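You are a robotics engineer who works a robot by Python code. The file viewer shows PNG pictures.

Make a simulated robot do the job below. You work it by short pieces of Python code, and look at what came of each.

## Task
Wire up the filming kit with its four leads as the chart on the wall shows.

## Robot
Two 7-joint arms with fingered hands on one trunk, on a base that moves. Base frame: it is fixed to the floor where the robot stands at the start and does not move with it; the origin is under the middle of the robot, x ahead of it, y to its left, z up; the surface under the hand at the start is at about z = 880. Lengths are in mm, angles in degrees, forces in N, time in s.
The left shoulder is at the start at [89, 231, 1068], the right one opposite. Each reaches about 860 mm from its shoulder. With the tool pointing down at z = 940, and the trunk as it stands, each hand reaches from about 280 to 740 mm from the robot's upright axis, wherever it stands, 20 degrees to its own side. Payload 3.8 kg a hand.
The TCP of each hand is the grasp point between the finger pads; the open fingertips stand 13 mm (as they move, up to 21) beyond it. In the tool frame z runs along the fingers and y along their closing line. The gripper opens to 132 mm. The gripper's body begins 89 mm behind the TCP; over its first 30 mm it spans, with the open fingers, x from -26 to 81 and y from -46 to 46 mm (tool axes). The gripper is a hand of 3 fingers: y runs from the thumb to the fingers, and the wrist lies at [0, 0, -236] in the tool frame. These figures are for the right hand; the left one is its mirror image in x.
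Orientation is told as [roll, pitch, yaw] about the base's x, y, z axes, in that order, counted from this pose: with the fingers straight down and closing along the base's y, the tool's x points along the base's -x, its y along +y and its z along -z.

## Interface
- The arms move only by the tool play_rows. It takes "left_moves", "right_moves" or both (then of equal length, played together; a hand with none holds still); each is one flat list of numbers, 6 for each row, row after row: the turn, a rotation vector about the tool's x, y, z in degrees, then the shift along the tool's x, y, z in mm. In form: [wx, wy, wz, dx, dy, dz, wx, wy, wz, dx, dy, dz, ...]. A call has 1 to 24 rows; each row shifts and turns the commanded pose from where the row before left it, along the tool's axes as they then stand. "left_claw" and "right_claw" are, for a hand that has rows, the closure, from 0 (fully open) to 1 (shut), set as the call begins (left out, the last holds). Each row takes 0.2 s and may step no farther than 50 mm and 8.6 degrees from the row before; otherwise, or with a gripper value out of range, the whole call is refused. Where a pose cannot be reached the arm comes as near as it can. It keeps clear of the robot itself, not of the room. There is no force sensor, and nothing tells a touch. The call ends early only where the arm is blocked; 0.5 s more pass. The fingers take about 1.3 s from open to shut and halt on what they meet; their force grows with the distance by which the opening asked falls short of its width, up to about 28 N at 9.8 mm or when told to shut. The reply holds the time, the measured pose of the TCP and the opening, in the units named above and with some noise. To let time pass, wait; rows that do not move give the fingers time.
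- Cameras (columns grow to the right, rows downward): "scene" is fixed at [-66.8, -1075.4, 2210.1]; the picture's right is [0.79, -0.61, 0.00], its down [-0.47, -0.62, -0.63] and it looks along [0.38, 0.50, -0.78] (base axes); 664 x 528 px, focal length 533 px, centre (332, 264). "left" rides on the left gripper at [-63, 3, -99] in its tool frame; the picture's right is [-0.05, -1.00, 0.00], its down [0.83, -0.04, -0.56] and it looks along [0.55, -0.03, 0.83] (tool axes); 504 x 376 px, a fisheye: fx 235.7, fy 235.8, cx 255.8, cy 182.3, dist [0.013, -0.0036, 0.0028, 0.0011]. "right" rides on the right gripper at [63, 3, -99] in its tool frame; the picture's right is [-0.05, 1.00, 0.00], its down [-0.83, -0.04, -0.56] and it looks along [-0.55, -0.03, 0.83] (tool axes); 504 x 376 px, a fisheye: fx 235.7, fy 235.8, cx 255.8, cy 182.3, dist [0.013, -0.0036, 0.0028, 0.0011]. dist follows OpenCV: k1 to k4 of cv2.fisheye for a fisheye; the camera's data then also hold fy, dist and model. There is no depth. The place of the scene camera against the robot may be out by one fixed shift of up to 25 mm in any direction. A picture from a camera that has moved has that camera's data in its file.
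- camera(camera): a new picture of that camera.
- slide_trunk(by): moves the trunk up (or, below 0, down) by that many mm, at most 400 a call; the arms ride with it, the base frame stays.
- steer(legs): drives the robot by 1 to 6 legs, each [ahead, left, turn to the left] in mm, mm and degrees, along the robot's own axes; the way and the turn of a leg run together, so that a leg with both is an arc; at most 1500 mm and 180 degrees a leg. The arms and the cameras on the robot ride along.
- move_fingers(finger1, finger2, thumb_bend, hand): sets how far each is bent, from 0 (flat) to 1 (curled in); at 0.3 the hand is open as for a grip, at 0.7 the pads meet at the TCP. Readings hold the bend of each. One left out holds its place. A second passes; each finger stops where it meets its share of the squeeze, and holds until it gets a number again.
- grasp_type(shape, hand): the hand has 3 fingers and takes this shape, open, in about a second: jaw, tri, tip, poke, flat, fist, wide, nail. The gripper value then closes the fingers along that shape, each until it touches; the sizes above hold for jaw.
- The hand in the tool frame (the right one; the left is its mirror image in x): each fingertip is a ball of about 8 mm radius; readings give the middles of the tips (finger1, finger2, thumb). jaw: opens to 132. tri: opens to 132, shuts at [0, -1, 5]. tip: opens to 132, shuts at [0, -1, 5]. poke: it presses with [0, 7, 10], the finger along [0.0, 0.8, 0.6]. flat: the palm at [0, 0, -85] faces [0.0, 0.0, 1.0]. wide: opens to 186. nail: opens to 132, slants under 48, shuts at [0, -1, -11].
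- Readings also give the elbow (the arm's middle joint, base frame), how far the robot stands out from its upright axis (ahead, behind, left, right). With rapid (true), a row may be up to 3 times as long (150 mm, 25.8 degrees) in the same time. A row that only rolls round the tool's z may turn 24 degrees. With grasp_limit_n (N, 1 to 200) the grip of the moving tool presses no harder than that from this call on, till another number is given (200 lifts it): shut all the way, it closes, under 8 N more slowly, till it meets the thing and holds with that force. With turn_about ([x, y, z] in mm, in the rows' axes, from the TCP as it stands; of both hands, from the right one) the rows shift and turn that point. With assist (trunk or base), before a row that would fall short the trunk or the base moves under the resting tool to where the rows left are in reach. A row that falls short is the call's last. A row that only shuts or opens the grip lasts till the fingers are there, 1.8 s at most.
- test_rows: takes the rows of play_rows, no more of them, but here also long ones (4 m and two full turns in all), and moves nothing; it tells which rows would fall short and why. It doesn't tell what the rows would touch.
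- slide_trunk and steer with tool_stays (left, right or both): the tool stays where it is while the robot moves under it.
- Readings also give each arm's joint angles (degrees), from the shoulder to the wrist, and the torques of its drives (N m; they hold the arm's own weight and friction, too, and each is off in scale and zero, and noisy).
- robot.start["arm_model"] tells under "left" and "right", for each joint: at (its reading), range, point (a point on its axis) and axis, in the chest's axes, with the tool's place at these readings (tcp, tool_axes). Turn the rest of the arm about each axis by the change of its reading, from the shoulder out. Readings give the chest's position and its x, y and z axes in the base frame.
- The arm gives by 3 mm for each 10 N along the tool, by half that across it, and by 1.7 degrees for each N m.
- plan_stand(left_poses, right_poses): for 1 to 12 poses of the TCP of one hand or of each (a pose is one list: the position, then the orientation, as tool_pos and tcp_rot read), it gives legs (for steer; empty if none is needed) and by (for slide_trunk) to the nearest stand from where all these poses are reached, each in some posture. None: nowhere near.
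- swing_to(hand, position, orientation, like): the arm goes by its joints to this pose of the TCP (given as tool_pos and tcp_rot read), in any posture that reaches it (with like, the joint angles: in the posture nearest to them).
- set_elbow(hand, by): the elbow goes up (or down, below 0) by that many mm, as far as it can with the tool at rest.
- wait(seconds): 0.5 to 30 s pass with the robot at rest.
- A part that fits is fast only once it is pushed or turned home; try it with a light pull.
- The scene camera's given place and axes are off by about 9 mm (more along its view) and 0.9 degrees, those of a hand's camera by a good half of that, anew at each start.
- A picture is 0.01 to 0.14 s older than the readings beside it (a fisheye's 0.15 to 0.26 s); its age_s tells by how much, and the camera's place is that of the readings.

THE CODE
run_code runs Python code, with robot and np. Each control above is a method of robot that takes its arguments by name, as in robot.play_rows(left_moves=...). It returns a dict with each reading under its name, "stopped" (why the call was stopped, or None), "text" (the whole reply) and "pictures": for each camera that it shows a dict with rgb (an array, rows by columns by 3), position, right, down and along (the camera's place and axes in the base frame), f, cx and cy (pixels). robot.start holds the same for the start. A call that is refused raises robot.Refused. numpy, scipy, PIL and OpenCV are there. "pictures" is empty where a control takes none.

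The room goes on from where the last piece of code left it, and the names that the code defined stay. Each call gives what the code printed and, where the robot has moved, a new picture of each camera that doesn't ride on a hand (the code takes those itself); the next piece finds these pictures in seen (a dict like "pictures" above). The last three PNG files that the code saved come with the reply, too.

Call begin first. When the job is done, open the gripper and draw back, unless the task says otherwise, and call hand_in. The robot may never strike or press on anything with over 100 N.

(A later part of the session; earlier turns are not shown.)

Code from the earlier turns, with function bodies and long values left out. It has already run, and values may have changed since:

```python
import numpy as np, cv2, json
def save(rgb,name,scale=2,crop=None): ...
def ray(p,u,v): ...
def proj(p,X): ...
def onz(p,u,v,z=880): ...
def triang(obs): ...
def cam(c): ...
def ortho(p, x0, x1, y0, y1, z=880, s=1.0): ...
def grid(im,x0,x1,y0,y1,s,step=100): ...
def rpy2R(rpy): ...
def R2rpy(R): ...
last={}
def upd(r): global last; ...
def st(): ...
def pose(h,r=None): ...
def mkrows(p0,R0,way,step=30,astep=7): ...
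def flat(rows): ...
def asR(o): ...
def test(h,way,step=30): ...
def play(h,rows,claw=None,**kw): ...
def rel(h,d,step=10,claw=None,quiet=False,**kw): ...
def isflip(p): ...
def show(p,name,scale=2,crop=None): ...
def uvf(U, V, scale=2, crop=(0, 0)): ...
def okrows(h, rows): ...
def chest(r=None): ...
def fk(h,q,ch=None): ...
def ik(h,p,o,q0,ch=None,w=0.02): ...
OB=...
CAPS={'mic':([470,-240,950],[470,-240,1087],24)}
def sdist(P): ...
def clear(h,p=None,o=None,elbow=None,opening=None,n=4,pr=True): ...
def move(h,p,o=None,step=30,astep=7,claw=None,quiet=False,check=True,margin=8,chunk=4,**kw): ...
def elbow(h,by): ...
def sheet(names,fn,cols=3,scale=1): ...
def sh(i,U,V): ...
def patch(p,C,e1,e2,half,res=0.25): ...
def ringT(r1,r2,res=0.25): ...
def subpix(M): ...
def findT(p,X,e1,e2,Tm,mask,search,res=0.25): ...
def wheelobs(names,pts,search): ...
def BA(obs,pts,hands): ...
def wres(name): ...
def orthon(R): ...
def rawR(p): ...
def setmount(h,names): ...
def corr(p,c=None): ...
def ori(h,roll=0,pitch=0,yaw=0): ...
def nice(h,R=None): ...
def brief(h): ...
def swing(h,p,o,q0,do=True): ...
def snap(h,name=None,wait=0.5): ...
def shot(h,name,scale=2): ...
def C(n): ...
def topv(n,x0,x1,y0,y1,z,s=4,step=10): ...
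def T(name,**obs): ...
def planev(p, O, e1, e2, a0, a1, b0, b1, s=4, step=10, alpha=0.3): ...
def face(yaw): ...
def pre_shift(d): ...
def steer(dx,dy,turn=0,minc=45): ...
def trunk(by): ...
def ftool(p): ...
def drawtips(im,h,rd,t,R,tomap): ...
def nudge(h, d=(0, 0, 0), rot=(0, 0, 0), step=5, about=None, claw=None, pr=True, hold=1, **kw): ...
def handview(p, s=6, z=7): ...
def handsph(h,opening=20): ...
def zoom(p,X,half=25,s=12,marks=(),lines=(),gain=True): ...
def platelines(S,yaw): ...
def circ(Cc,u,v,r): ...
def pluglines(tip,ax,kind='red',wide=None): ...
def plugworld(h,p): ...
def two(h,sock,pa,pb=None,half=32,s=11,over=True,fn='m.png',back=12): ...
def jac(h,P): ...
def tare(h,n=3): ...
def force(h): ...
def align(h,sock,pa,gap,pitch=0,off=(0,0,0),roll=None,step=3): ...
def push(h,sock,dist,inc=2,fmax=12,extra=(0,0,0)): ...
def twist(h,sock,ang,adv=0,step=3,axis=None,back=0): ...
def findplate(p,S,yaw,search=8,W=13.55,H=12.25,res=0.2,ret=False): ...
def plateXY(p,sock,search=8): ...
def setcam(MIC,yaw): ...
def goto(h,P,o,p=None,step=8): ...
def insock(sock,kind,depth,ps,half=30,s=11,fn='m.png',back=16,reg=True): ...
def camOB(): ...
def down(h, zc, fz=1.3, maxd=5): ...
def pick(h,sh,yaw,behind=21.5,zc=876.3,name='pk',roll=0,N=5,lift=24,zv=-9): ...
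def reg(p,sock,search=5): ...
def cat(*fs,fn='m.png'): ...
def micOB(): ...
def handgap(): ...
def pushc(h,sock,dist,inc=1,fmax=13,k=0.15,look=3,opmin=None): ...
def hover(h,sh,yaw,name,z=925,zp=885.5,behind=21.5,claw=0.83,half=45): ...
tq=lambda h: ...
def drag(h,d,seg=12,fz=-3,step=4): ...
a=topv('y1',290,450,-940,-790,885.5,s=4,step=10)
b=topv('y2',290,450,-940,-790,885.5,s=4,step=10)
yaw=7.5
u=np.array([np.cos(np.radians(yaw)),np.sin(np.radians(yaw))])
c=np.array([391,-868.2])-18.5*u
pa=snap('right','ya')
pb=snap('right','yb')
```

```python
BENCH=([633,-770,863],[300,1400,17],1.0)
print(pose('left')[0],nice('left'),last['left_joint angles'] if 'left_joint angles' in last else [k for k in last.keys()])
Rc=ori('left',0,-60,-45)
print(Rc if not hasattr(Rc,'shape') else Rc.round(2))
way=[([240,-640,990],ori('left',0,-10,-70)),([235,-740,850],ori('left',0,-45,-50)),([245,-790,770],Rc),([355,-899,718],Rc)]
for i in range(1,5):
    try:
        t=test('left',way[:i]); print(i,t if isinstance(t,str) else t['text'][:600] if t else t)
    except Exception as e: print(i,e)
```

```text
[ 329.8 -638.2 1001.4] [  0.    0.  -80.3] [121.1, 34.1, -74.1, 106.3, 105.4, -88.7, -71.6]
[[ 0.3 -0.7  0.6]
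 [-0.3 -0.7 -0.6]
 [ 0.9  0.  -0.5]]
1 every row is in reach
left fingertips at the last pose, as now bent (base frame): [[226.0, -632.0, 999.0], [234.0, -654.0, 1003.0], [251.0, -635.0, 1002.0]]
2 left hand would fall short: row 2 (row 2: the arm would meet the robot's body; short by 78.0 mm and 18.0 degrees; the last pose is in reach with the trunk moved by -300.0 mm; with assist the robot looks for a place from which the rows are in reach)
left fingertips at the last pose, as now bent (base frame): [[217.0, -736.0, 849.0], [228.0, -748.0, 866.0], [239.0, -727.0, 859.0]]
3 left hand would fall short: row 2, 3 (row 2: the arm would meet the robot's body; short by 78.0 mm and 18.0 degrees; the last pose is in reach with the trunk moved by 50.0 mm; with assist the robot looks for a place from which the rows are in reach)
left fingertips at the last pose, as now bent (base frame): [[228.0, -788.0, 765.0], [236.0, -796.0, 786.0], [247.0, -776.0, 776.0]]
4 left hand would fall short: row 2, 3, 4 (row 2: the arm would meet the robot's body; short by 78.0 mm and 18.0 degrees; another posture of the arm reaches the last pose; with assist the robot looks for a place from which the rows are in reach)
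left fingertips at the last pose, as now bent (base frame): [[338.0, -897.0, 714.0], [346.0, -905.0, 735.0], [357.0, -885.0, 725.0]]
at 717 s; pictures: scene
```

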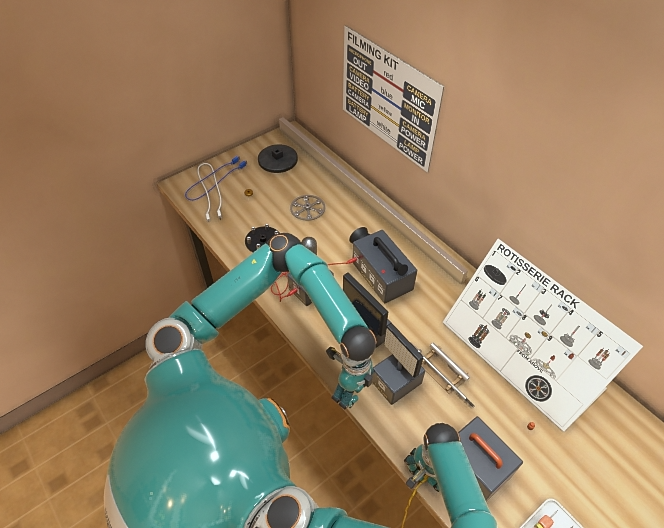

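```python
hs=handsph('left',60); print(type(hs),len(hs)); print(hs[:40] if isinstance(hs,list) else hs)
print(chest())
OB['bench']=BENCH
cp=np.array([328,-872.])
for az in (-60,-75,-90):
  for pit in (-45,-60,-75):
    for z in (790,740):
        R=ori('left',0,pit,az); d=R[:,2]
        P=np.array([cp[0],cp[1],z])+35*d
        c=clear('left',P,R,elbow=np.array([200,-300,1100.]),opening=50,pr=False,n=2)
        pre=P-110*d
        way=[([265,-620,960],ori('left',0,-20,-80)),([250,pre[1]+40,pre[2]+30],R),(pre,R),(P,R)]
        t=test('left',way); t=t if isinstance(t,str) else t['text']
        print(az,pit,z,P.round(),c,t.split('\n')[0][:170])
```

```text
<class 'list'> 37
[('tip', [12, 38.0, 4.5], 8), ('tip', [12, 42.62, -0.9450000000000003], 8), ('tip', [12, 47.24, -6.390000000000001], 8), ('fing', [12, 52.0, -12], 9), ('fing', [12, 54.244, -22.89], 9), ('fing', [12, 56.488, -33.78], 9), ('fing', [12, 58.8, -45], 9), ('fing', [12, 48.965999999999994, -59.85], 9), ('fing', [12, 39.132, -74.7], 9), ('tip', [-12, 38.0, 4.5], 8), ('tip', [-12, 42.62, -0.9450000000000003], 8), ('tip', [-12, 47.24, -6.390000000000001], 8), ('fing', [-12, 52.0, -12], 9), ('fing', [-12, 54.244, -22.89], 9), ('fing', [-12, 56.488, -33.78], 9), ('fing', [-12, 58.8, -45], 9), ('fing', [-12, 48.965999999999994, -59.85], 9), ('fing', [-12, 39.132, -74.7], 9), ('tip', [0, -38.0, 4.5], 8), ('tip', [0, -42.62, -0.9450000000000003], 8), ('tip', [0, -47.24, -6.390000000000001], 8), ('fing', [0, -52.0, -12], 9), ('fing', [0, -54.244, -22.89], 9), ('fing', [0, -56.488, -33.78], 9), ('fing', [0, -58.8, -45], 9), ('fing', [0, -48.965999999999994, -59.85], 9), ('fing', [0, -39.132, -74.7], 9), ('body', [0, -19, -112], 27), ('body', [0, 19, -112], 27), ('body', [0, -19, -135], 27), ('body', [0, 19, -135], 27),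 ('body', [0, 0, -165], 31), ('body', [0, 0, -195], 34), ('wrist', [0, 0, -236], 44), ('hcam', [-67, 3, -118], 16), ('hcam', [-45, 0, -127], 13), ('hbox', [35, 0, -120], 16)]
(array([ -10.4, -587.4, 1135.5]), array([[ 0.9, -0. ,  0.3],
       [ 0. ,  1. ,  0. ],
       [-0.3,  0. ,  0.9]]))
-60 -45 790 [ 340. -893.  765.] [(-10, ('body', 'bench')), (8, ('hbox', 'bench'))] left hand would fall short: row 2, 3 (row 2: the arm would meet the robot's body; short by 50.0 mm and 8.0 degrees; another posture of the arm reaches the last pose; with
-60 -45 740 [ 340. -893.  715.] [(16, ('body', 'bench')), (16, ('hbox', 'bench'))] left hand would fall short: row 2, 3 (row 2: the arm would meet the robot's body; short by 74.0 mm and 11.0 degrees; another posture of the arm reaches the last pose; wit
-60 -60 790 [ 343. -898.  772.] [(1, ('body', 'bench')), (18, ('hbox', 'bench'))] left hand would fall short: row 2, 3, 4 (row 2: the arm would meet the robot's body; short by 84.0 mm and 20.0 degrees; another posture of the arm reaches the last pose; 
-60 -60 740 [ 343. -898.  722.] [(31, ('hbox', 'bench')), (38, ('body', 'bench'))] left hand would fall short: row 2, 3 (row 2: the arm would meet the robot's body; short by 106.0 mm and 22.0 degrees; another posture of the arm reaches the last pose; wi
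-60 -75 790 [ 345. -901.  781.] [(18, ('body', 'bench')), (26, ('hbox', 'bench'))] left hand would fall short: row 2, 3, 4 (row 2: the arm would meet the robot's body; short by 96.0 mm and 29.0 degrees; another posture of the arm reaches the last pose; 
-60 -75 740 [ 345. -901.  731.] [(50, ('hbox', 'bench')), (57, ('forearm', 'bench'))] left hand would fall short: row 2, 3, 4 (row 2: the arm would meet the robot's body; short by 112.0 mm and 29.0 degrees; another posture of the arm reaches the last pose;
-75 -45 790 [ 334. -896.  765.] [(-25, ('body', 'bench')), (-1, ('hbox', 'bench'))] every row is in reach
-75 -45 740 [ 334. -896.  715.] [(-7, ('forearm', 'bench')), (-3, ('wrist', 'bench'))] every row is in reach
-75 -60 790 [ 336. -901.  772.] [(-16, ('body', 'bench')), (2, ('forearm', 'bench'))] every row is in reach
-75 -60 740 [ 336. -901.  722.] [(1, ('forearm', 'bench')), (5, ('wrist', 'bench'))] every row is in reach
-75 -75 790 [ 337. -905.  781.] [(5, ('body', 'bench')), (6, ('forearm', 'bench'))] every row is in reach
-75 -75 740 [ 337. -905.  731.] [(18, ('forearm', 'bench')), (32, ('wrist', 'bench'))] every row is in reach
-90 -45 790 [ 328. -897.  765.] [(-40, ('body', 'bench')), (-10, ('hbox', 'bench'))] every row is in reach
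-90 -45 740 [ 328. -897.  715.] [(-43, ('forearm', 'bench')), (-39, ('wrist', 'bench'))] every row is in reach
-90 -60 790 [ 328. -902.  772.] [(-37, ('forearm', 'bench')), (-33, ('wrist', 'bench'))] every row is in reach
-90 -60 740 [ 328. -902.  722.] [(-41, ('forearm', 'bench')), (-37, ('wrist', 'bench'))] every row is in reach
-90 -75 790 [ 328. -906.  781.] [(-43, ('forearm', 'bench')), (-39, ('wrist', 'bench'))] every row is in reach
-90 -75 740 [ 328. -906.  731.] [(-23, ('forearm', 'bench')), (10, ('wrist', 'bench'))] every row is in reach
at 717 s; pictures: scene
```

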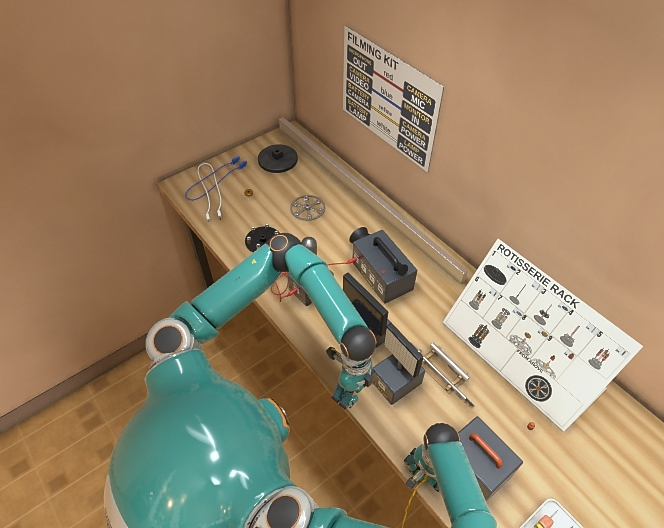

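```python
r=robot.steer(legs=[[-110,-60,0]],tool_stays='right'); upd(r); print(r['stopped']); brief('right'); brief('left')
print(force('right'))
pb=snap('right','yb2'); save(handview(pb,7,-9),'m.png',1)
for az in (-50,-60,-70):
  for pit in (-50,-65):
    for z in (770,):
        R=ori('left',0,pit,az); d=R[:,2]
        P=np.array([cp[0],cp[1],z])+35*d
        c=clear('left',P,R,elbow=np.array([150,-350,1050.]),opening=50,pr=False,n=2)
        pre=P-120*d
        way=[([225,-700,930],ori('left',0,-20,-75)),([225,pre[1]+30,pre[2]+20],R),(pre,R),(P,R)]
        t=test('left',way); t=t if isinstance(t,str) else t['text']
        print(az,pit,z,P.round(),c,t.split('\n')[0][:170])
```

```text
None
right pos [370.3, -869.5, 877.4] ori [-0.2  0.1  7.6] open 6.5 q [116.6, 66.0, -106.3, 99.2, 103.9, -66.3, -45.8] elb [177.3, -1067.7, 1226.8] t 719.9
left pos [219.2, -699.8, 1001.2] ori [  0.    0.  -80.4] open 5.4 q [121.1, 34.0, -73.6, 106.3, 105.3, -89.2, -71.3] elb [237.7, -401.9, 1234.5] t 719.9
[ 0.  -0.7  4.8]
-50 -50 770 [ 345. -893.  748.] [(12, ('body', 'bench')), (18, ('hbox', 'bench'))] every row is in reach
-50 -65 770 [ 348. -896.  755.] [(29, ('body', 'bench')), (31, ('hbox', 'bench'))] every row is in reach
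-60 -50 770 [ 341. -895.  748.] [(3, ('body', 'bench')), (11, ('hbox', 'bench'))] every row is in reach
-60 -65 770 [ 344. -899.  755.] [(21, ('body', 'bench')), (22, ('hbox', 'bench'))] every row is in reach
-70 -50 770 [ 337. -897.  748.] [(-9, ('body', 'bench')), (5, ('hbox', 'bench'))] every row is in reach
-70 -65 770 [ 339. -902.  755.] [(11, ('body', 'bench')), (12, ('hbox', 'bench'))] every row is in reach
at 720 s; pictures: scene, m.png
```

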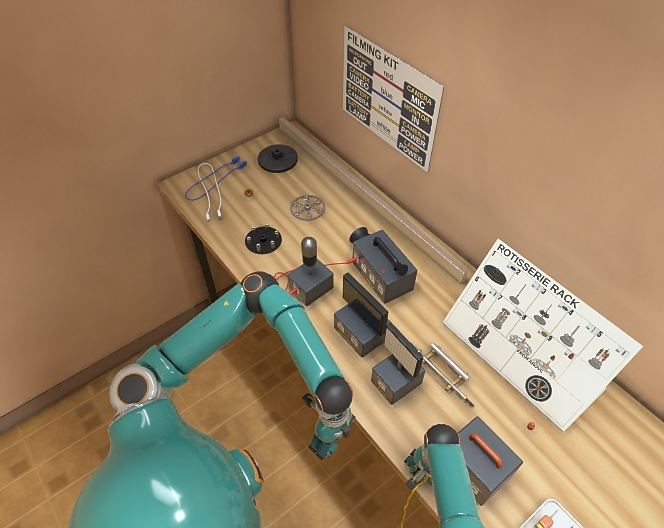

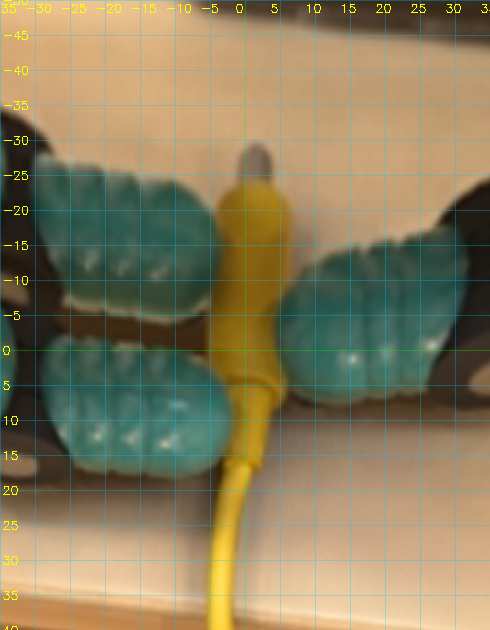

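```python
Rc=ori('left',0,-65,-50); dC=Rc[:,2]
move('left',[220,-710,930],ori('left',0,-20,-75))
move('left',[220,-770,815],Rc,claw=0.6,grasp_limit_n=200)
p1=snap('left','u1'); show(p1,'m.png')
```

```text
left pos [221.7, -710.2, 929.4] ori [  0.2 -20.  -74.9] open 5.4 q [107.2, 42.1, -75.2, 122.7, 82.8, -69.5, -59.0] elb [236.3, -338.5, 1167.3] t 722.0
 clear [(96, ('fing', 'bench')), (101, ('tip', 'bench')), (151, ('fing', 'lampbase'))]
left pos [217.0, -769.6, 816.0] ori [ -0.7 -65.  -49.6] open 51.9 q [62.8, 32.0, -85.0, 126.6, -16.1, -61.9, -17.7] elb [147.6, -314.9, 922.9] t 724.6
 clear [(80, ('fing', 'bench')), (82, ('tip', 'bench')), (130, ('upper', 'bench'))]
at 725 s; pictures: scene, m.png.png
```

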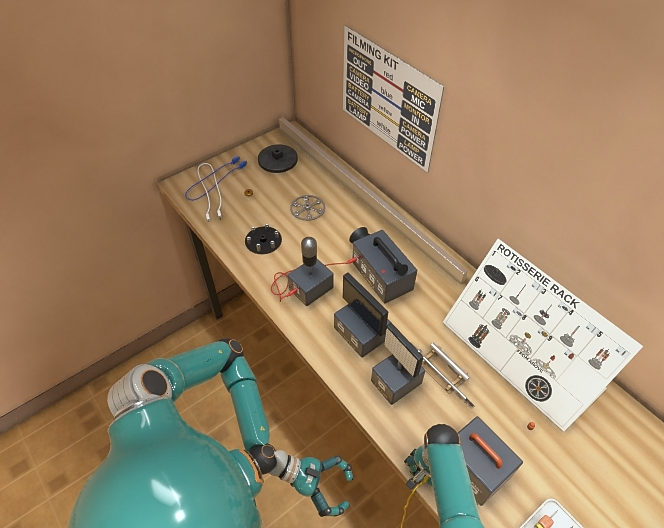

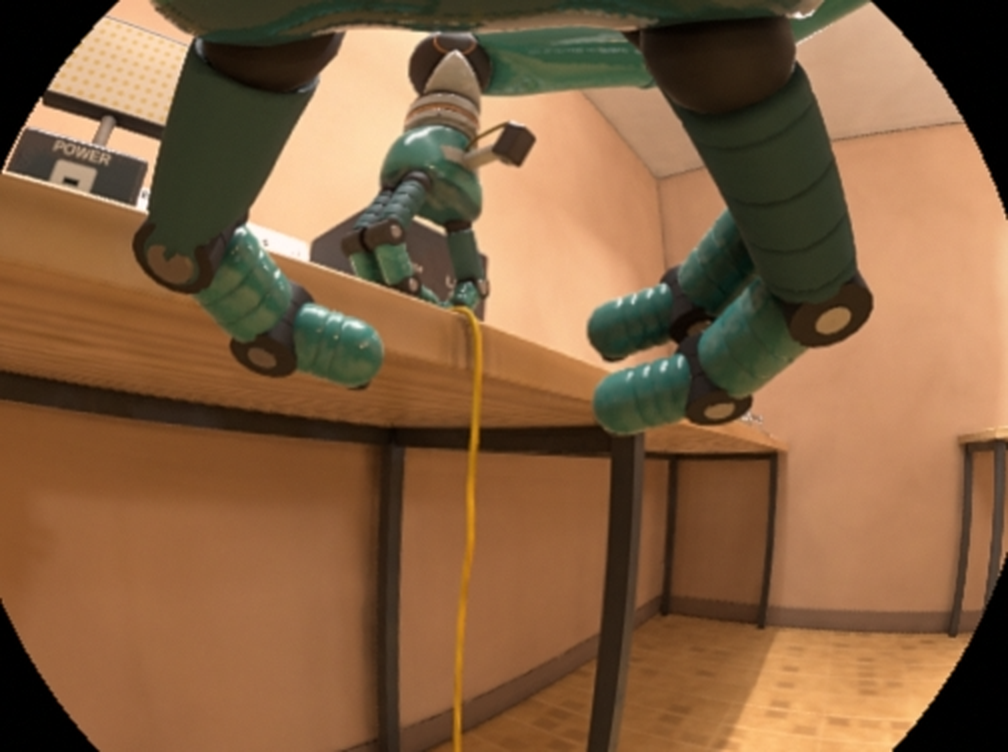

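```python
def yellowpts(p):
    rgb=p['rgb'].astype(float); R_,G_,B_=rgb[...,0],rgb[...,1],rgb[...,2]
    m=(G_>0.62*R_)&(B_<0.42*G_)&(R_>90)
    vs,us=np.nonzero(m); return us,vs
def onplane(p,u,v,O,n):
    d=ray(p,u,v); d=d[1] if isinstance(d,tuple) else d
    c=np.array(p['position']); return c+d*((np.dot(O,n)-c@n)/(d@n))
print(ray(p1,250,200))
for UV in ((440,305),(440,368),(300,255),(300,330)):
    u,v=uvf(*UV); print(UV,onplane(p1,u,v,np.array([334.5,-800,0]),np.array([1,0,0.])).round())
move('left',[255,-815,790],Rc)
p2=snap('left','u2'); show(p2,'m')
def dirs(p,z):
    pass
for p in (p1,p2):
    us,vs=yellowpts(p)
    P=np.array([onplane(p,u,v,np.array([328,0,0]),np.array([1,0,0.])) for u,v in zip(us,vs)])
    for z in (840,800,770,740,700):
        k=(abs(P[:,2]-z)<4)&(abs(P[:,1]+872)<40)
        if k.any(): print(z,np.median(P[k],0).round(1),np.round(p['position']))
```

```text
[ 0.6 -0.7  0.2]
(440, 305) [ 334. -854.  881.]
(440, 368) [ 334. -857.  844.]
(300, 255) [ 334. -762.  882.]
(300, 330) [ 334. -768.  846.]
left pos [255.2, -815.3, 788.5] ori [  0.3 -64.9 -50.1] open 51.9 q [65.6, 24.9, -84.0, 112.3, -14.7, -55.7, -16.2] elb [159.0, -357.0, 919.2] t 726.4
 clear [(62, ('fing', 'bench')), (65, ('tip', 'bench')), (101, ('body', 'bench'))]
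840 [ 328.  -881.7  840.1] [ 134. -680.  794.]
800 [ 328.  -881.6  799.9] [ 134. -680.  794.]
770 [ 328.  -881.7  770.2] [ 134. -680.  794.]
740 [ 328.  -883.9  740.1] [ 134. -680.  794.]
700 [ 328. -879.  700.] [ 134. -680.  794.]
840 [ 328.  -881.6  840.1] [ 172. -725.  767.]
800 [ 328.  -881.6  799.6] [ 172. -725.  767.]
770 [ 328.  -881.2  769.9] [ 172. -725.  767.]
740 [ 328.  -883.2  739.8] [ 172. -725.  767.]
700 [ 328.  -879.1  700. ] [ 172. -725.  767.]
at 727 s; pictures: scene, m.png
```

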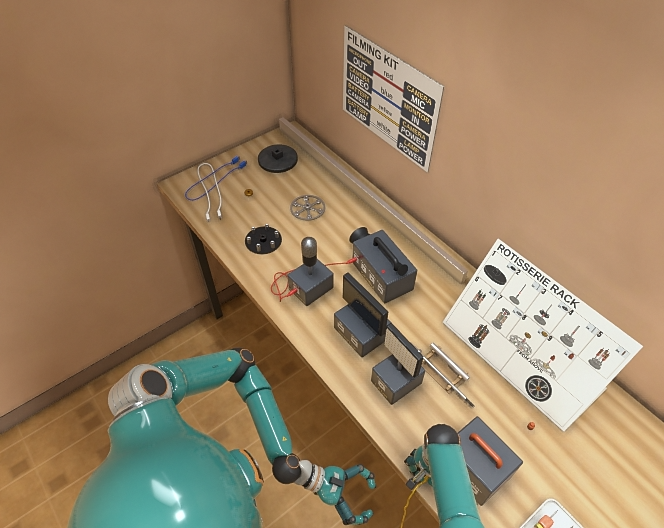

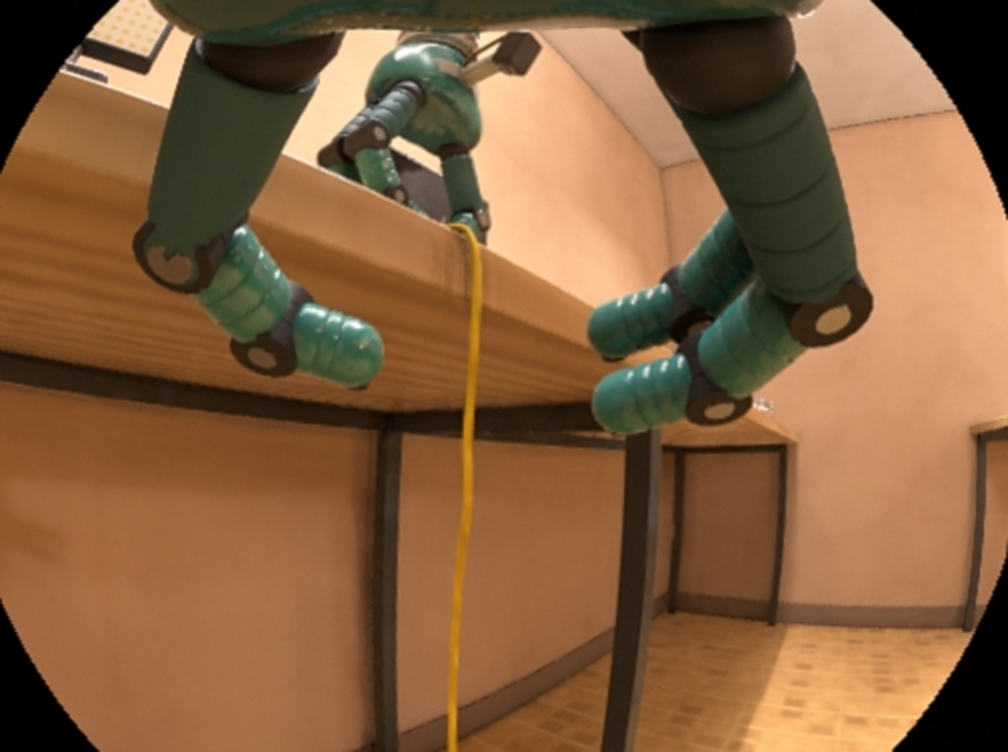

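```python
OB['bench']=([633,-770,862],[300,1400,18],1.0)
P=np.array([324,-877,768.])+48*dC
move('left',[285,-831,765],Rc)
move('left',P,Rc,step=15)
p3=snap('left','u3')
nudge('left',claw=1.0,grasp_limit_n=8,hold=6)
p4=snap('left','u4')
save(np.hstack([p3['rgb'][::-1,::-1],p4['rgb'][::-1,::-1]]),'m.png',1.5 if False else 1)
show(p4,'n')
```

```text
left pos [286.0, -830.8, 766.3] ori [  0.2 -65.  -50. ] open 51.9 q [66.1, 22.1, -83.0, 102.6, -14.9, -48.7, -15.0] elb [159.8, -373.5, 918.5] t 727.6
 clear [(57, ('fing', 'bench')), (69, ('tip', 'bench')), (75, ('body', 'bench'))]
left pos [352.3, -912.3, 748.4] ori [  0.2 -64.9 -50. ] open 51.9 q [72.6, 7.3, -81.0, 74.5, -11.7, -36.1, -13.4] elb [169.8, -465.5, 933.1] t 729.8
 clear [(28, ('hbox', 'bench')), (31, ('body', 'bench')), (55, ('fing', 'bench'))]
left [351.5, -912.2, 747.9] [  0.3 -64.9 -50.1] op 0.0 tq [13.09, -1.19, 5.17, 2.94, -0.42, 0.29, 0.01] tips [[-11.9, 2.2, -11.5], [12.4, 1.4, -12.1], [-0.4, -6.4, -12.9]]
at 734 s; pictures: scene, m.png, n.png
```

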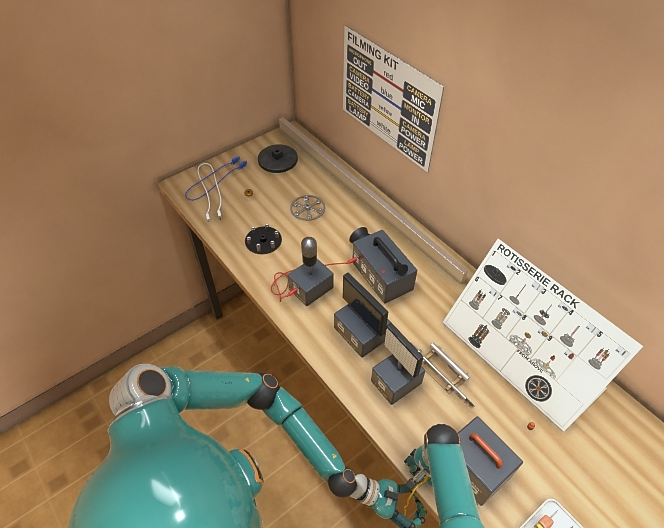

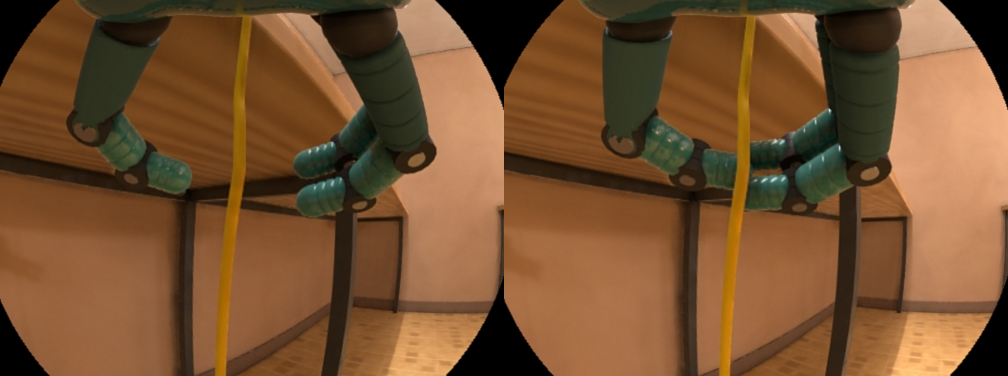

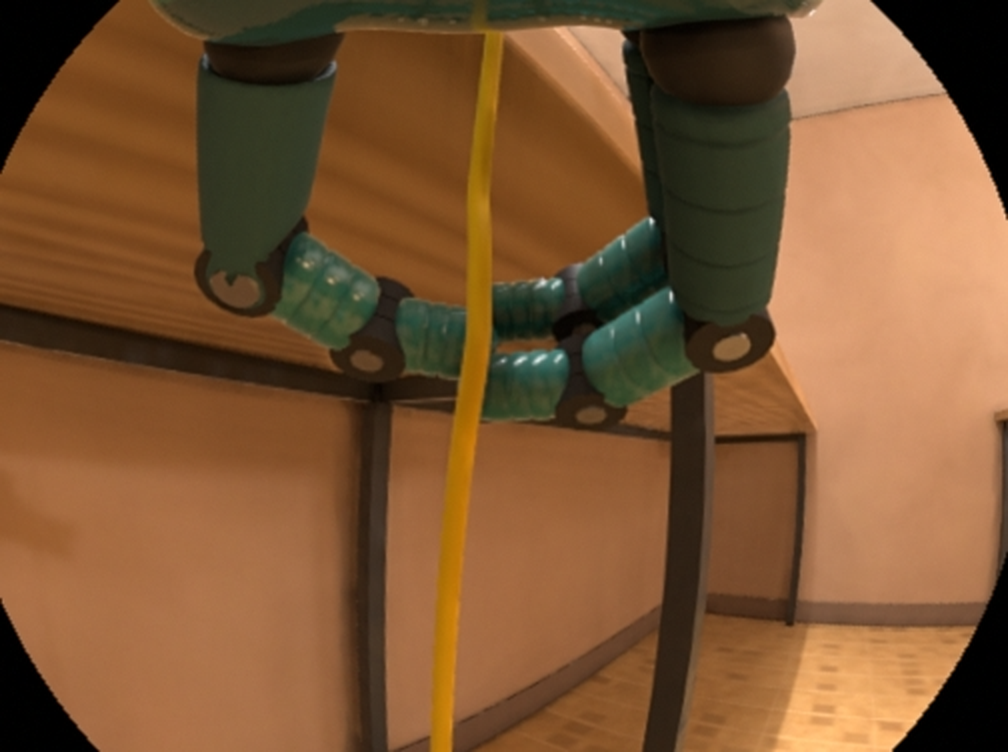

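```python
move('left',[275,-825,775],Rc,step=15)
move('left',[225,-770,830],Rc,step=15)
pa=snap('right','yc',0.5); pb=snap('left','u5',0.5)
move('left',[230,-700,930],ori('left',0,-25,-70),step=15,astep=4)
pc=snap('right','yd',0.5); pd=snap('left','u6',0.5)
def fl(p): return p['rgb'][::-1,::-1]
save(np.vstack([np.hstack([fl(pa),fl(pb)]),np.hstack([fl(pc),fl(pd)])]),'m.png',1)
print(last['right_opening'])
```

```text
left pos [275.2, -822.7, 774.8] ori [ -0.9 -65.  -49.5] open 0.0 q [65.7, 23.8, -83.4, 106.4, -14.7, -50.1, -15.2] elb [163.5, -361.3, 918.2] t 736.9
 clear [(58, ('fing', 'bench')), (73, ('tip', 'bench')), (82, ('body', 'bench'))]
left pos [224.7, -771.3, 829.6] ori [  0.2 -64.8 -50.2] open 0.0 q [65.3, 32.2, -83.9, 127.4, -13.0, -63.3, -18.2] elb [158.2, -313.3, 930.3] t 739.2
 clear [(86, ('fing', 'bench')), (93, ('tip', 'bench')), (122, ('upper', 'bench'))]
left pos [230.1, -698.0, 928.5] ori [  0.2 -25.1 -70.1] open 0.0 q [106.7, 47.5, -77.6, 127.1, 77.3, -63.4, -53.2] elb [233.2, -306.6, 1172.1] t 744.6
 clear [(92, ('fing', 'bench')), (96, ('tip', 'bench')), (148, ('fing', 'lampbase'))]
6.3
at 746 s; pictures: scene, m.png
```

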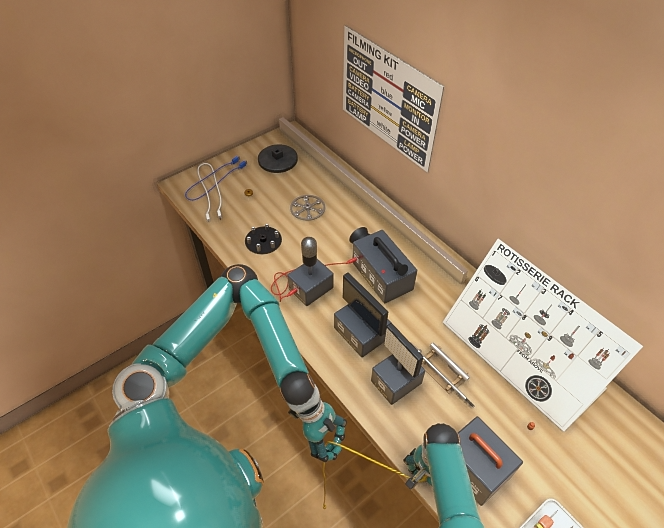

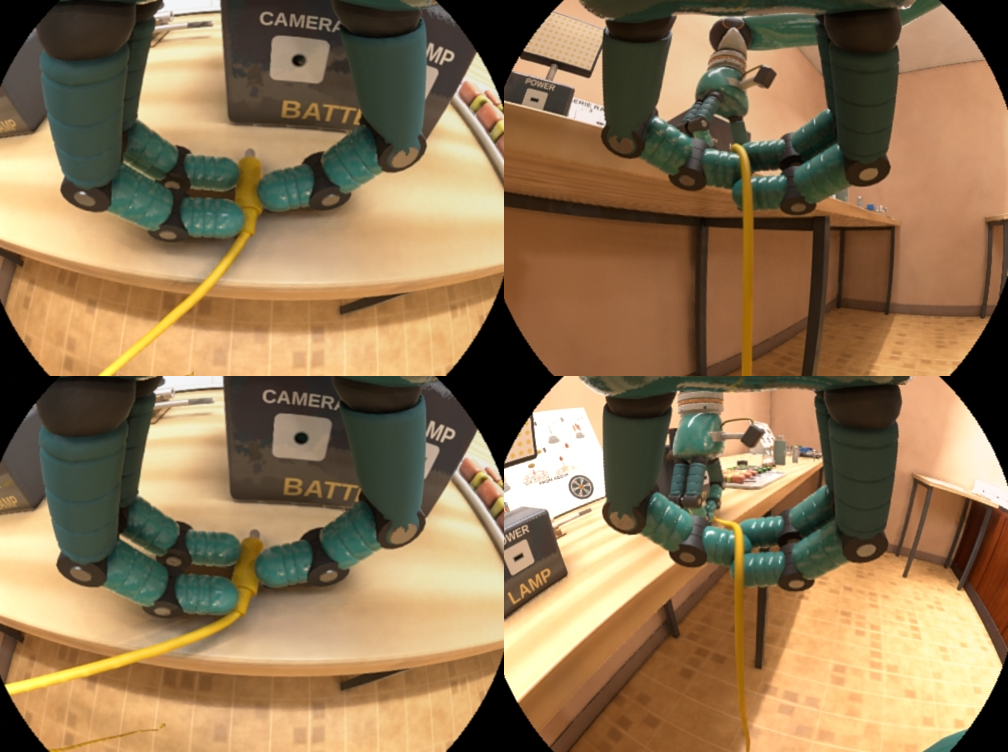

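```python
way=[([240,-620,1080],ori('left',0,-45,-60)),([250,-540,1250],ori('left',0,-70,-45))]
t=test('left',way+[([260,-520,1370],ori('left',0,-80,-40)),([385,-560,1370],ori('left',0,-80,-40))]); print(t)
for P,o in way:
    move('left',P,o,step=20,astep=4)
pc=snap('right','ye',1.0); pd=snap('left','u7',0.5)
save(np.hstack([fl(pc),fl(pd)]),'m.png',1)
print(last['right_opening'])
```

```text
every row is in reach
left fingertips at the last pose, as now bent (base frame): [[374.0, -550.0, 1360.0], [377.0, -553.0, 1384.0], [380.0, -545.0, 1372.0]]
left pos [238.9, -618.1, 1080.6] ori [  0.1 -45.  -60.2] open 0.0 q [107.5, 77.9, -59.8, 141.9, 87.3, -54.0, -51.2] elb [130.4, -175.1, 1224.8] t 750.6
 clear [(184, ('fing', 'lamppanel')), (199, ('tip', 'lamppanel')), (213, ('fing', 'lampbase'))]
left pos [251.1, -541.0, 1248.2] ori [ -0.7 -70.2 -44.4] open 0.0 q [80.7, 96.5, -9.5, 142.0, 93.2, -51.1, -45.2] elb [25.0, -115.0, 1215.2] t 753.3
 clear [(256, ('fing', 'lamppanel')), (257, ('tip', 'lamppanel')), (291, ('fing', 'screen'))]
0.2
at 755 s; pictures: scene, m.png
```

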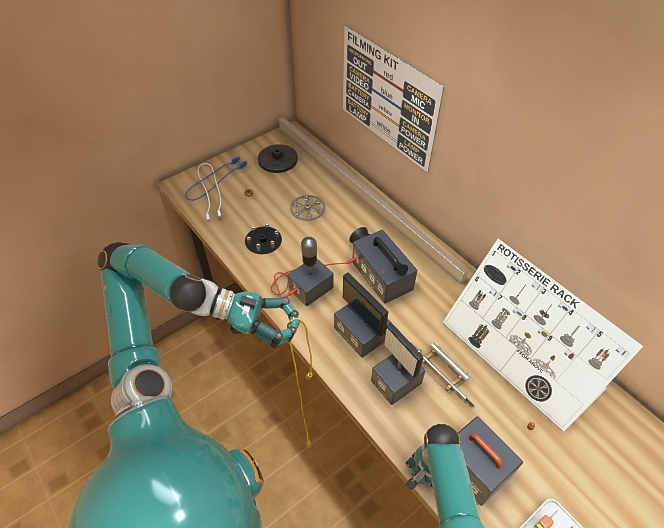

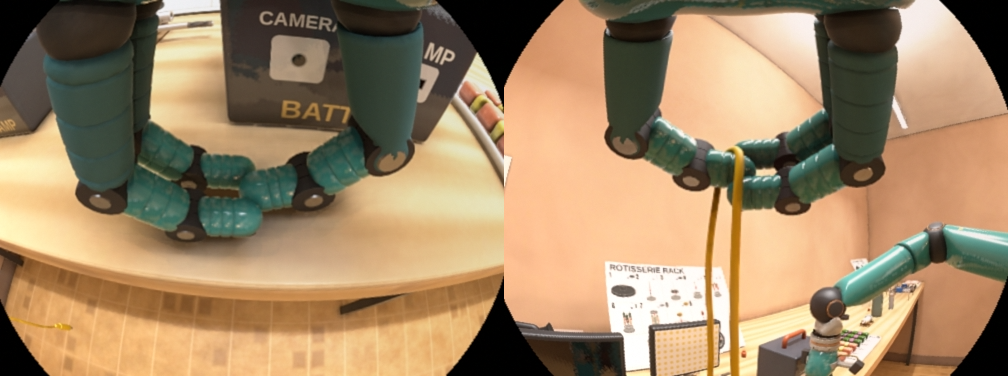

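```python
sc=robot.camera(camera='scene')['pictures']['scene']
save(sc['rgb'][280:470,240:380],'a.png',5)
save(pd['rgb'][::-1,::-1][110:260,160:340],'b.png',5)
def onvert(p,u,v,xy):
    d=ray(p,u,v); c=np.array(p['position']); t=((np.array(xy)-c[:2])@d[:2])/(d[:2]@d[:2]); return c+t*d
for uv in ((310,375),(308,443),(295,322)): print(uv,onvert(sc,*uv,(243,-535)).round())
print(onvert(pc,503-72,375-327,(243,-535)).round())
```

```text
(310, 375) [ 267. -550. 1007.]
(308, 443) [ 249. -539.  553.]
(295, 322) [ 246. -537. 1252.]
[ 252. -533.  552.]
at 757 s; pictures: a.png, b.png
```

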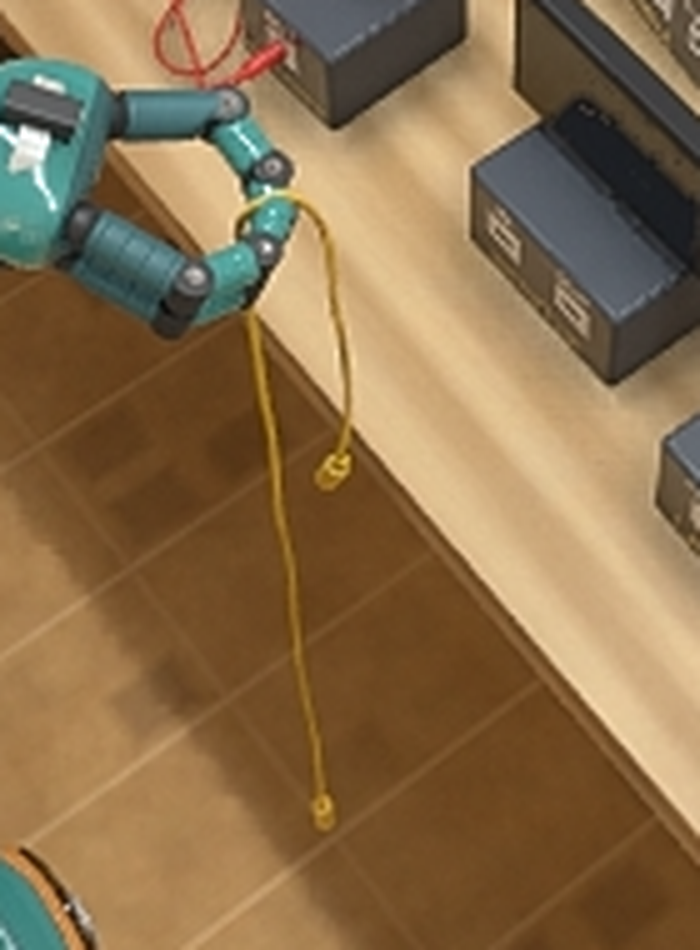

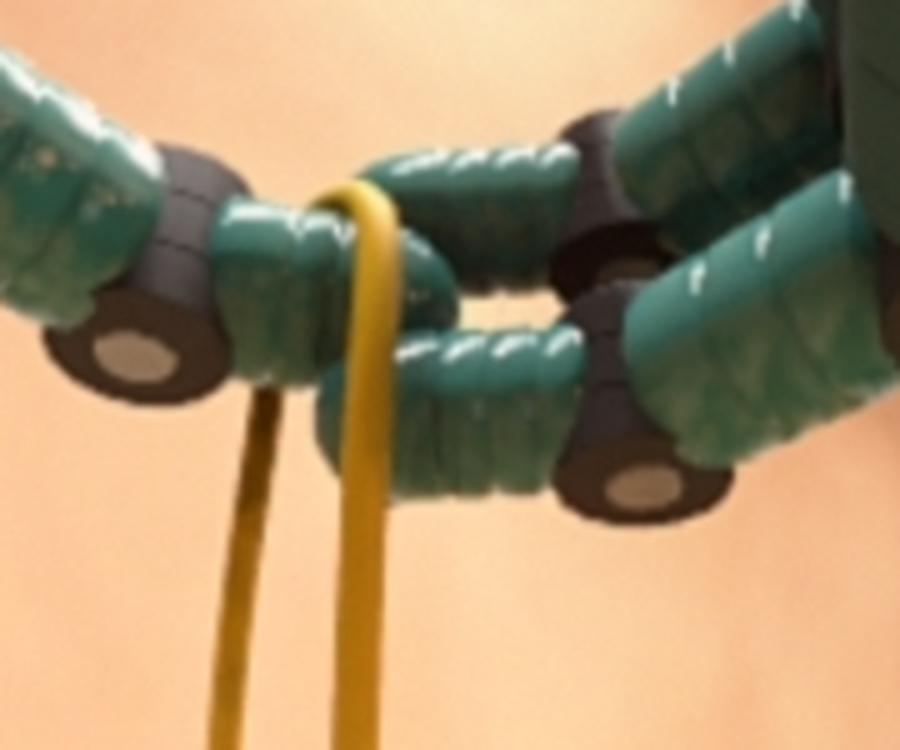

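```python
print(chest())
for pit in (-70,-80,-90):
  for az in (-45,-30):
    R=ori('left',0,pit,az)
    for P in ([250,-540,1610],[380,-570,1610]):
        t=test('left',[([240,-540,1450],R),(P,R)]); print(pit,az,P,t.split('\n')[0][:200])
print(robot.plan_stand(left_poses=[[385,-575,1620]+list(R2rpy(ori('left',0,-80,-45)))]) if False else '')
```

```text
(array([-119.2, -648.1, 1133. ]), array([[ 0.9,  0. ,  0.3],
       [-0. ,  1. , -0. ],
       [-0.3,  0. ,  0.9]]))
-70 -45 [250, -540, 1610] every row is in reach
-70 -45 [380, -570, 1610] every row is in reach
-70 -30 [250, -540, 1610] every row is in reach
-70 -30 [380, -570, 1610] every row is in reach
-80 -45 [250, -540, 1610] every row is in reach
-80 -45 [380, -570, 1610] every row is in reach
-80 -30 [250, -540, 1610] every row is in reach
-80 -30 [380, -570, 1610] every row is in reach
-90 -45 [250, -540, 1610] every row is in reach
-90 -45 [380, -570, 1610] every row is in reach
-90 -30 [250, -540, 1610] every row is in reach
-90 -30 [380, -570, 1610] every row is in reach
at 759 s; pictures: scene
```

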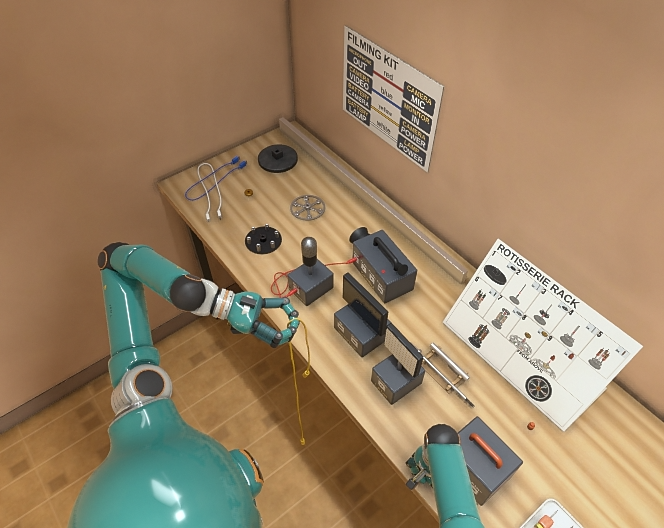

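```python
RL=ori('left',0,-70,-45)
move('left',[250,-540,1630],RL,step=25,chunk=8)
sc=robot.camera(camera='scene')['pictures']['scene']; save(sc['rgb'][150:470,200:420],'a.png',3)
move('left',[392,-560,1630],RL,step=10,chunk=16)
sc=robot.camera(camera='scene')['pictures']['scene']; save(sc['rgb'][150:470,240:460],'b.png',3)
```

```text
left pos [249.7, -540.4, 1630.6] ori [ -0.6 -69.9 -44.1] open 0.0 q [159.4, 54.7, -34.9, 53.9, 91.8, -100.0, -76.1] elb [85.2, -316.1, 1421.2] t 765.0
 clear [(443, ('upper', 'bench')), (445, ('upper', 'mic')), (451, ('forearm', 'mic'))]
Traceback (most recent call last):
  File "code116", line 4, in <module>
    move('left',[392,-560,1630],RL,step=10,chunk=16)
    ~~~~^^^^^^^^^^^^^^^^^^^^^^^^^^^^^^^^^^^^^^^^^^^^
  File "code15", line 7, in move
    if not ok: raise RuntimeError('not in reach: '+t)
               ^^^^^^^^^^^^^^^^^^^^^^^^^^^^^^^^^^^^^^
RuntimeError: not in reach: left hand would fall short: row 1 (row 1: the arm is stretched; short by 24.0 mm and 0.0 degrees; the last pose is in reach with the trunk moved by 50.0 mm; with assist the robot looks for a place from which the rows are in reach)
left fingertips at the last pose, as now bent (base frame): [[382.0, -547.0, 1623.0], [387.0, -552.0, 1646.0], [387.0, -547.0, 1635.0]]
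at 765 s; pictures: scene, a.png
```

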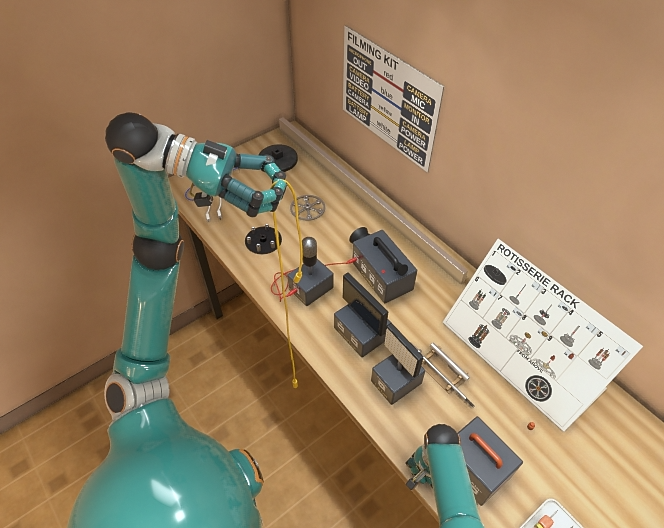

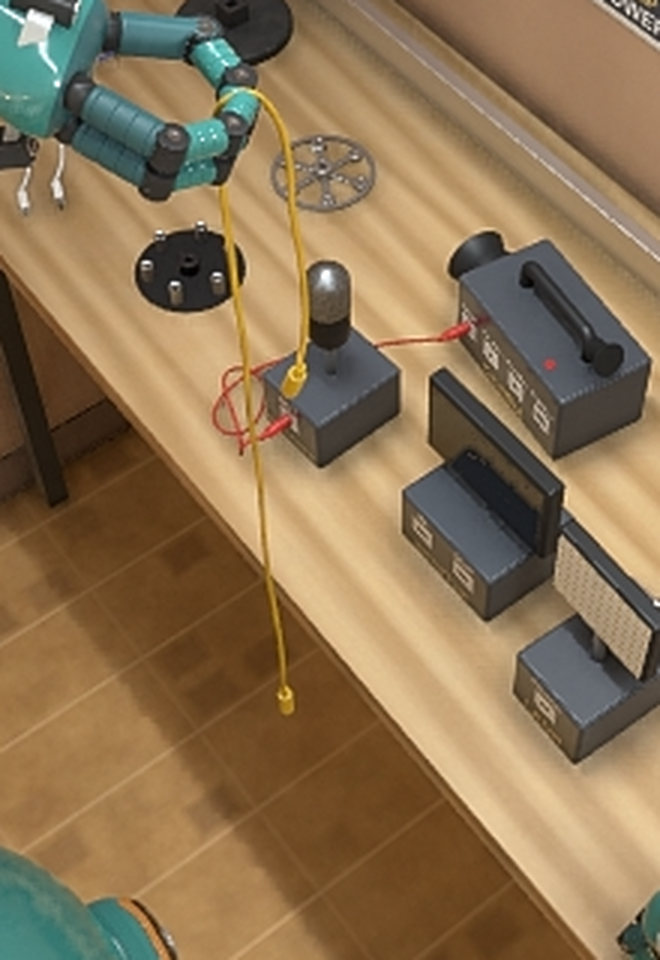

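```python
print(onvert(sc,200+287/3,150+712/3,(243,-535)).round())
RL=ori('left',0,-75,-45)
move('left',[395,-555,1612],RL,step=10,chunk=16)
del OB['bench']
nudge('right',(-10,0,50),step=25)
move('right',[320,-990,1050],ori('right',0,-15,60))
pc=snap('right','yf',0.5); show(pc,'a')
sc=robot.camera(camera='scene')['pictures']['scene']; save(sc['rgb'][150:470,240:460],'b.png',3)
```

```text
[ 234. -530.  947.]
left pos [395.5, -553.1, 1613.0] ori [  1.1 -75.1 -46.2] open 0.0 q [150.9, 48.8, -36.4, 40.3, 88.7, -83.9, -92.6] elb [125.7, -345.1, 1397.5] t 771.0
 clear [(407, ('upper', 'mic')), (411, ('forearm', 'mic')), (437, ('upper', 'bench'))]
right [361.5, -870.3, 927.3] [-0.2  0.1  7.6] op 0.2 tq [14.0, 2.56, 5.87, -0.89, 0.03, -0.13, 0.05] tips [[12.3, 3.1, -11.8], [-12.4, 2.2, -11.9], [-0.4, -5.0, -12.2]]
right pos [319.3, -990.2, 1049.4] ori [  0.  -15.2  59.9] open 0.2 q [121.1, 100.0, -91.4, 106.6, 116.5, -79.3, -119.2] elb [21.5, -1172.8, 1254.4] t 774.7
 clear [(107, ('fing', 'battery')), (110, ('tip', 'battery')), (130, ('fing', 'bathandle'))]
at 776 s; pictures: scene, a.png, b.png
```

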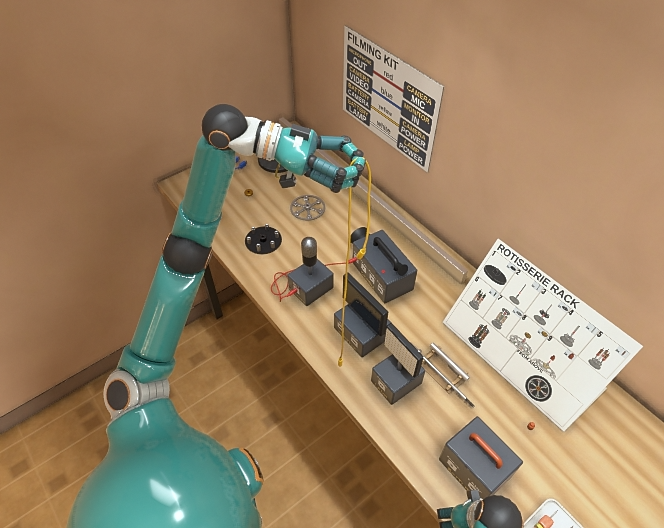

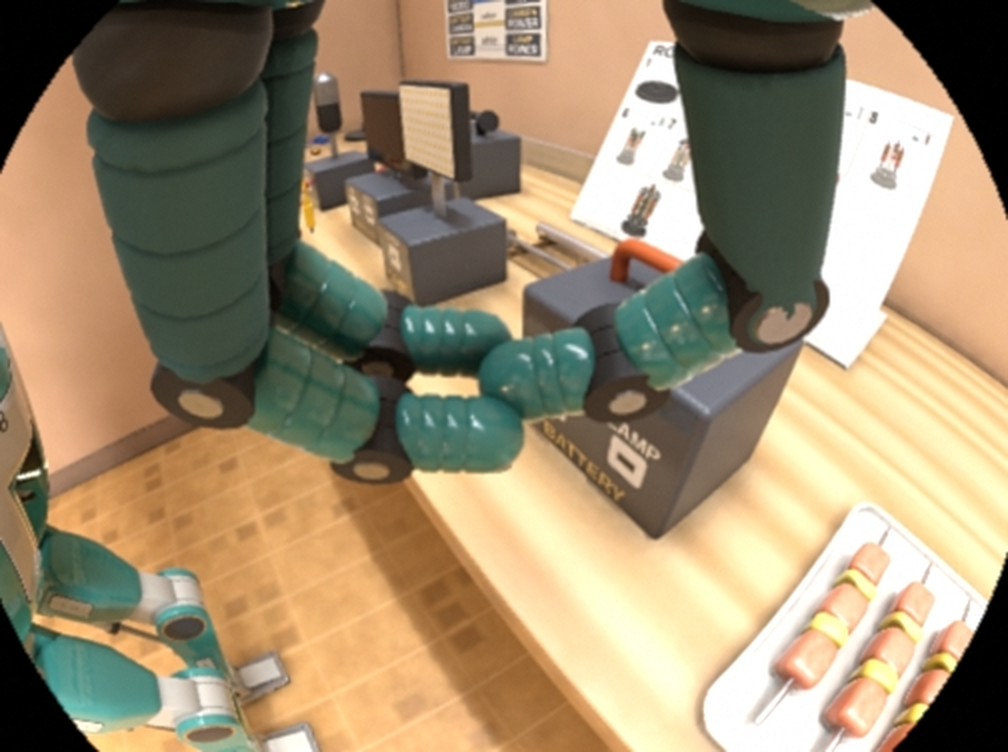

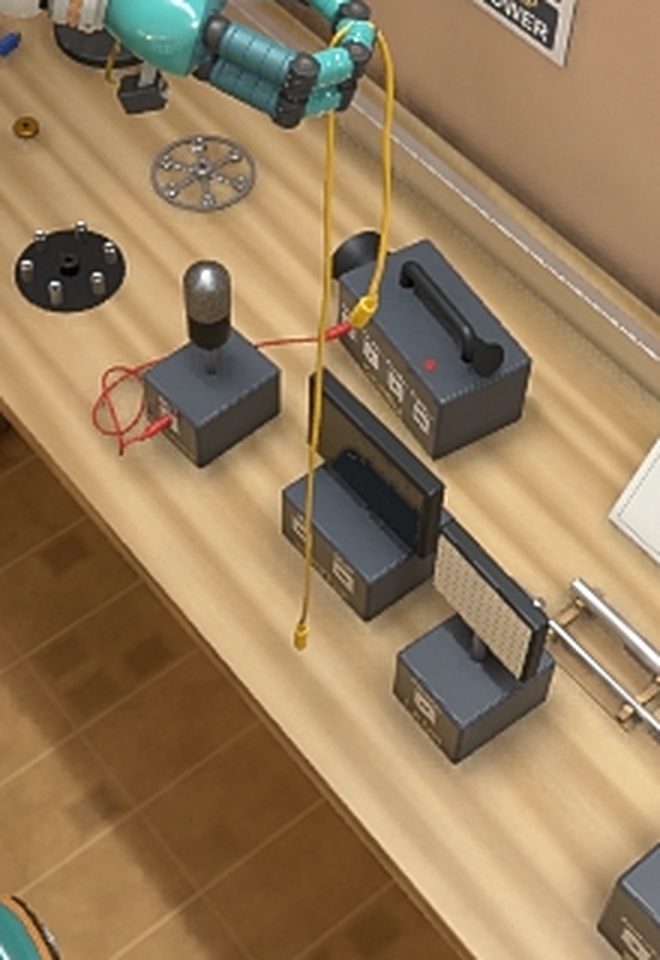

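```python
W=[([402,-556,1590],RL),([408,-715,1430],ori('left',0,-70,-35)),([425,-830,1312],ori('left',0,-65,-20))]
print(test('left',W+[([520,-812,1212],ori('left',0,-60,-15)),([510,-765,1150],ori('left',0,-55,-10))]).split('\n')[0])
ims=[]
for P,o in W:
    move('left',P,o,step=14,astep=3,chunk=12)
    sc=robot.camera(camera='scene')['pictures']['scene']; ims.append(sc['rgb'][280:500,310:510])
save(np.hstack(ims),'m.png',2)
pc=snap('right','yg',0.5); show(pc,'a')
```

```text
every row is in reach
left pos [402.2, -557.8, 1590.0] ori [ -0.5 -75.3 -44.5] open 0.0 q [143.7, 51.6, -35.0, 50.7, 89.3, -81.7, -87.7] elb [142.8, -325.8, 1376.9] t 778.7
 clear [(377, ('upper', 'mic')), (381, ('forearm', 'mic')), (419, ('upper', 'screen'))]
left pos [407.0, -712.6, 1430.1] ori [ -0.7 -70.1 -34.8] open 0.0 q [133.4, 45.0, -46.9, 85.1, 70.6, -75.1, -48.0] elb [195.8, -354.0, 1323.9] t 782.5
 clear [(311, ('upper', 'mic')), (315, ('forearm', 'mic')), (327, ('tip', 'lamppanel'))]
left pos [426.4, -829.8, 1311.7] ori [  0.9 -64.9 -20.5] open 0.0 q [136.1, 23.5, -61.4, 76.9, 54.4, -81.8, -24.6] elb [198.8, -477.6, 1308.8] t 785.4
 clear [(238, ('fing', 'lamppanel')), (241, ('tip', 'lamppanel')), (259, ('hcam', 'lamppanel'))]
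at 786 s; pictures: scene, m.png, a.png
```

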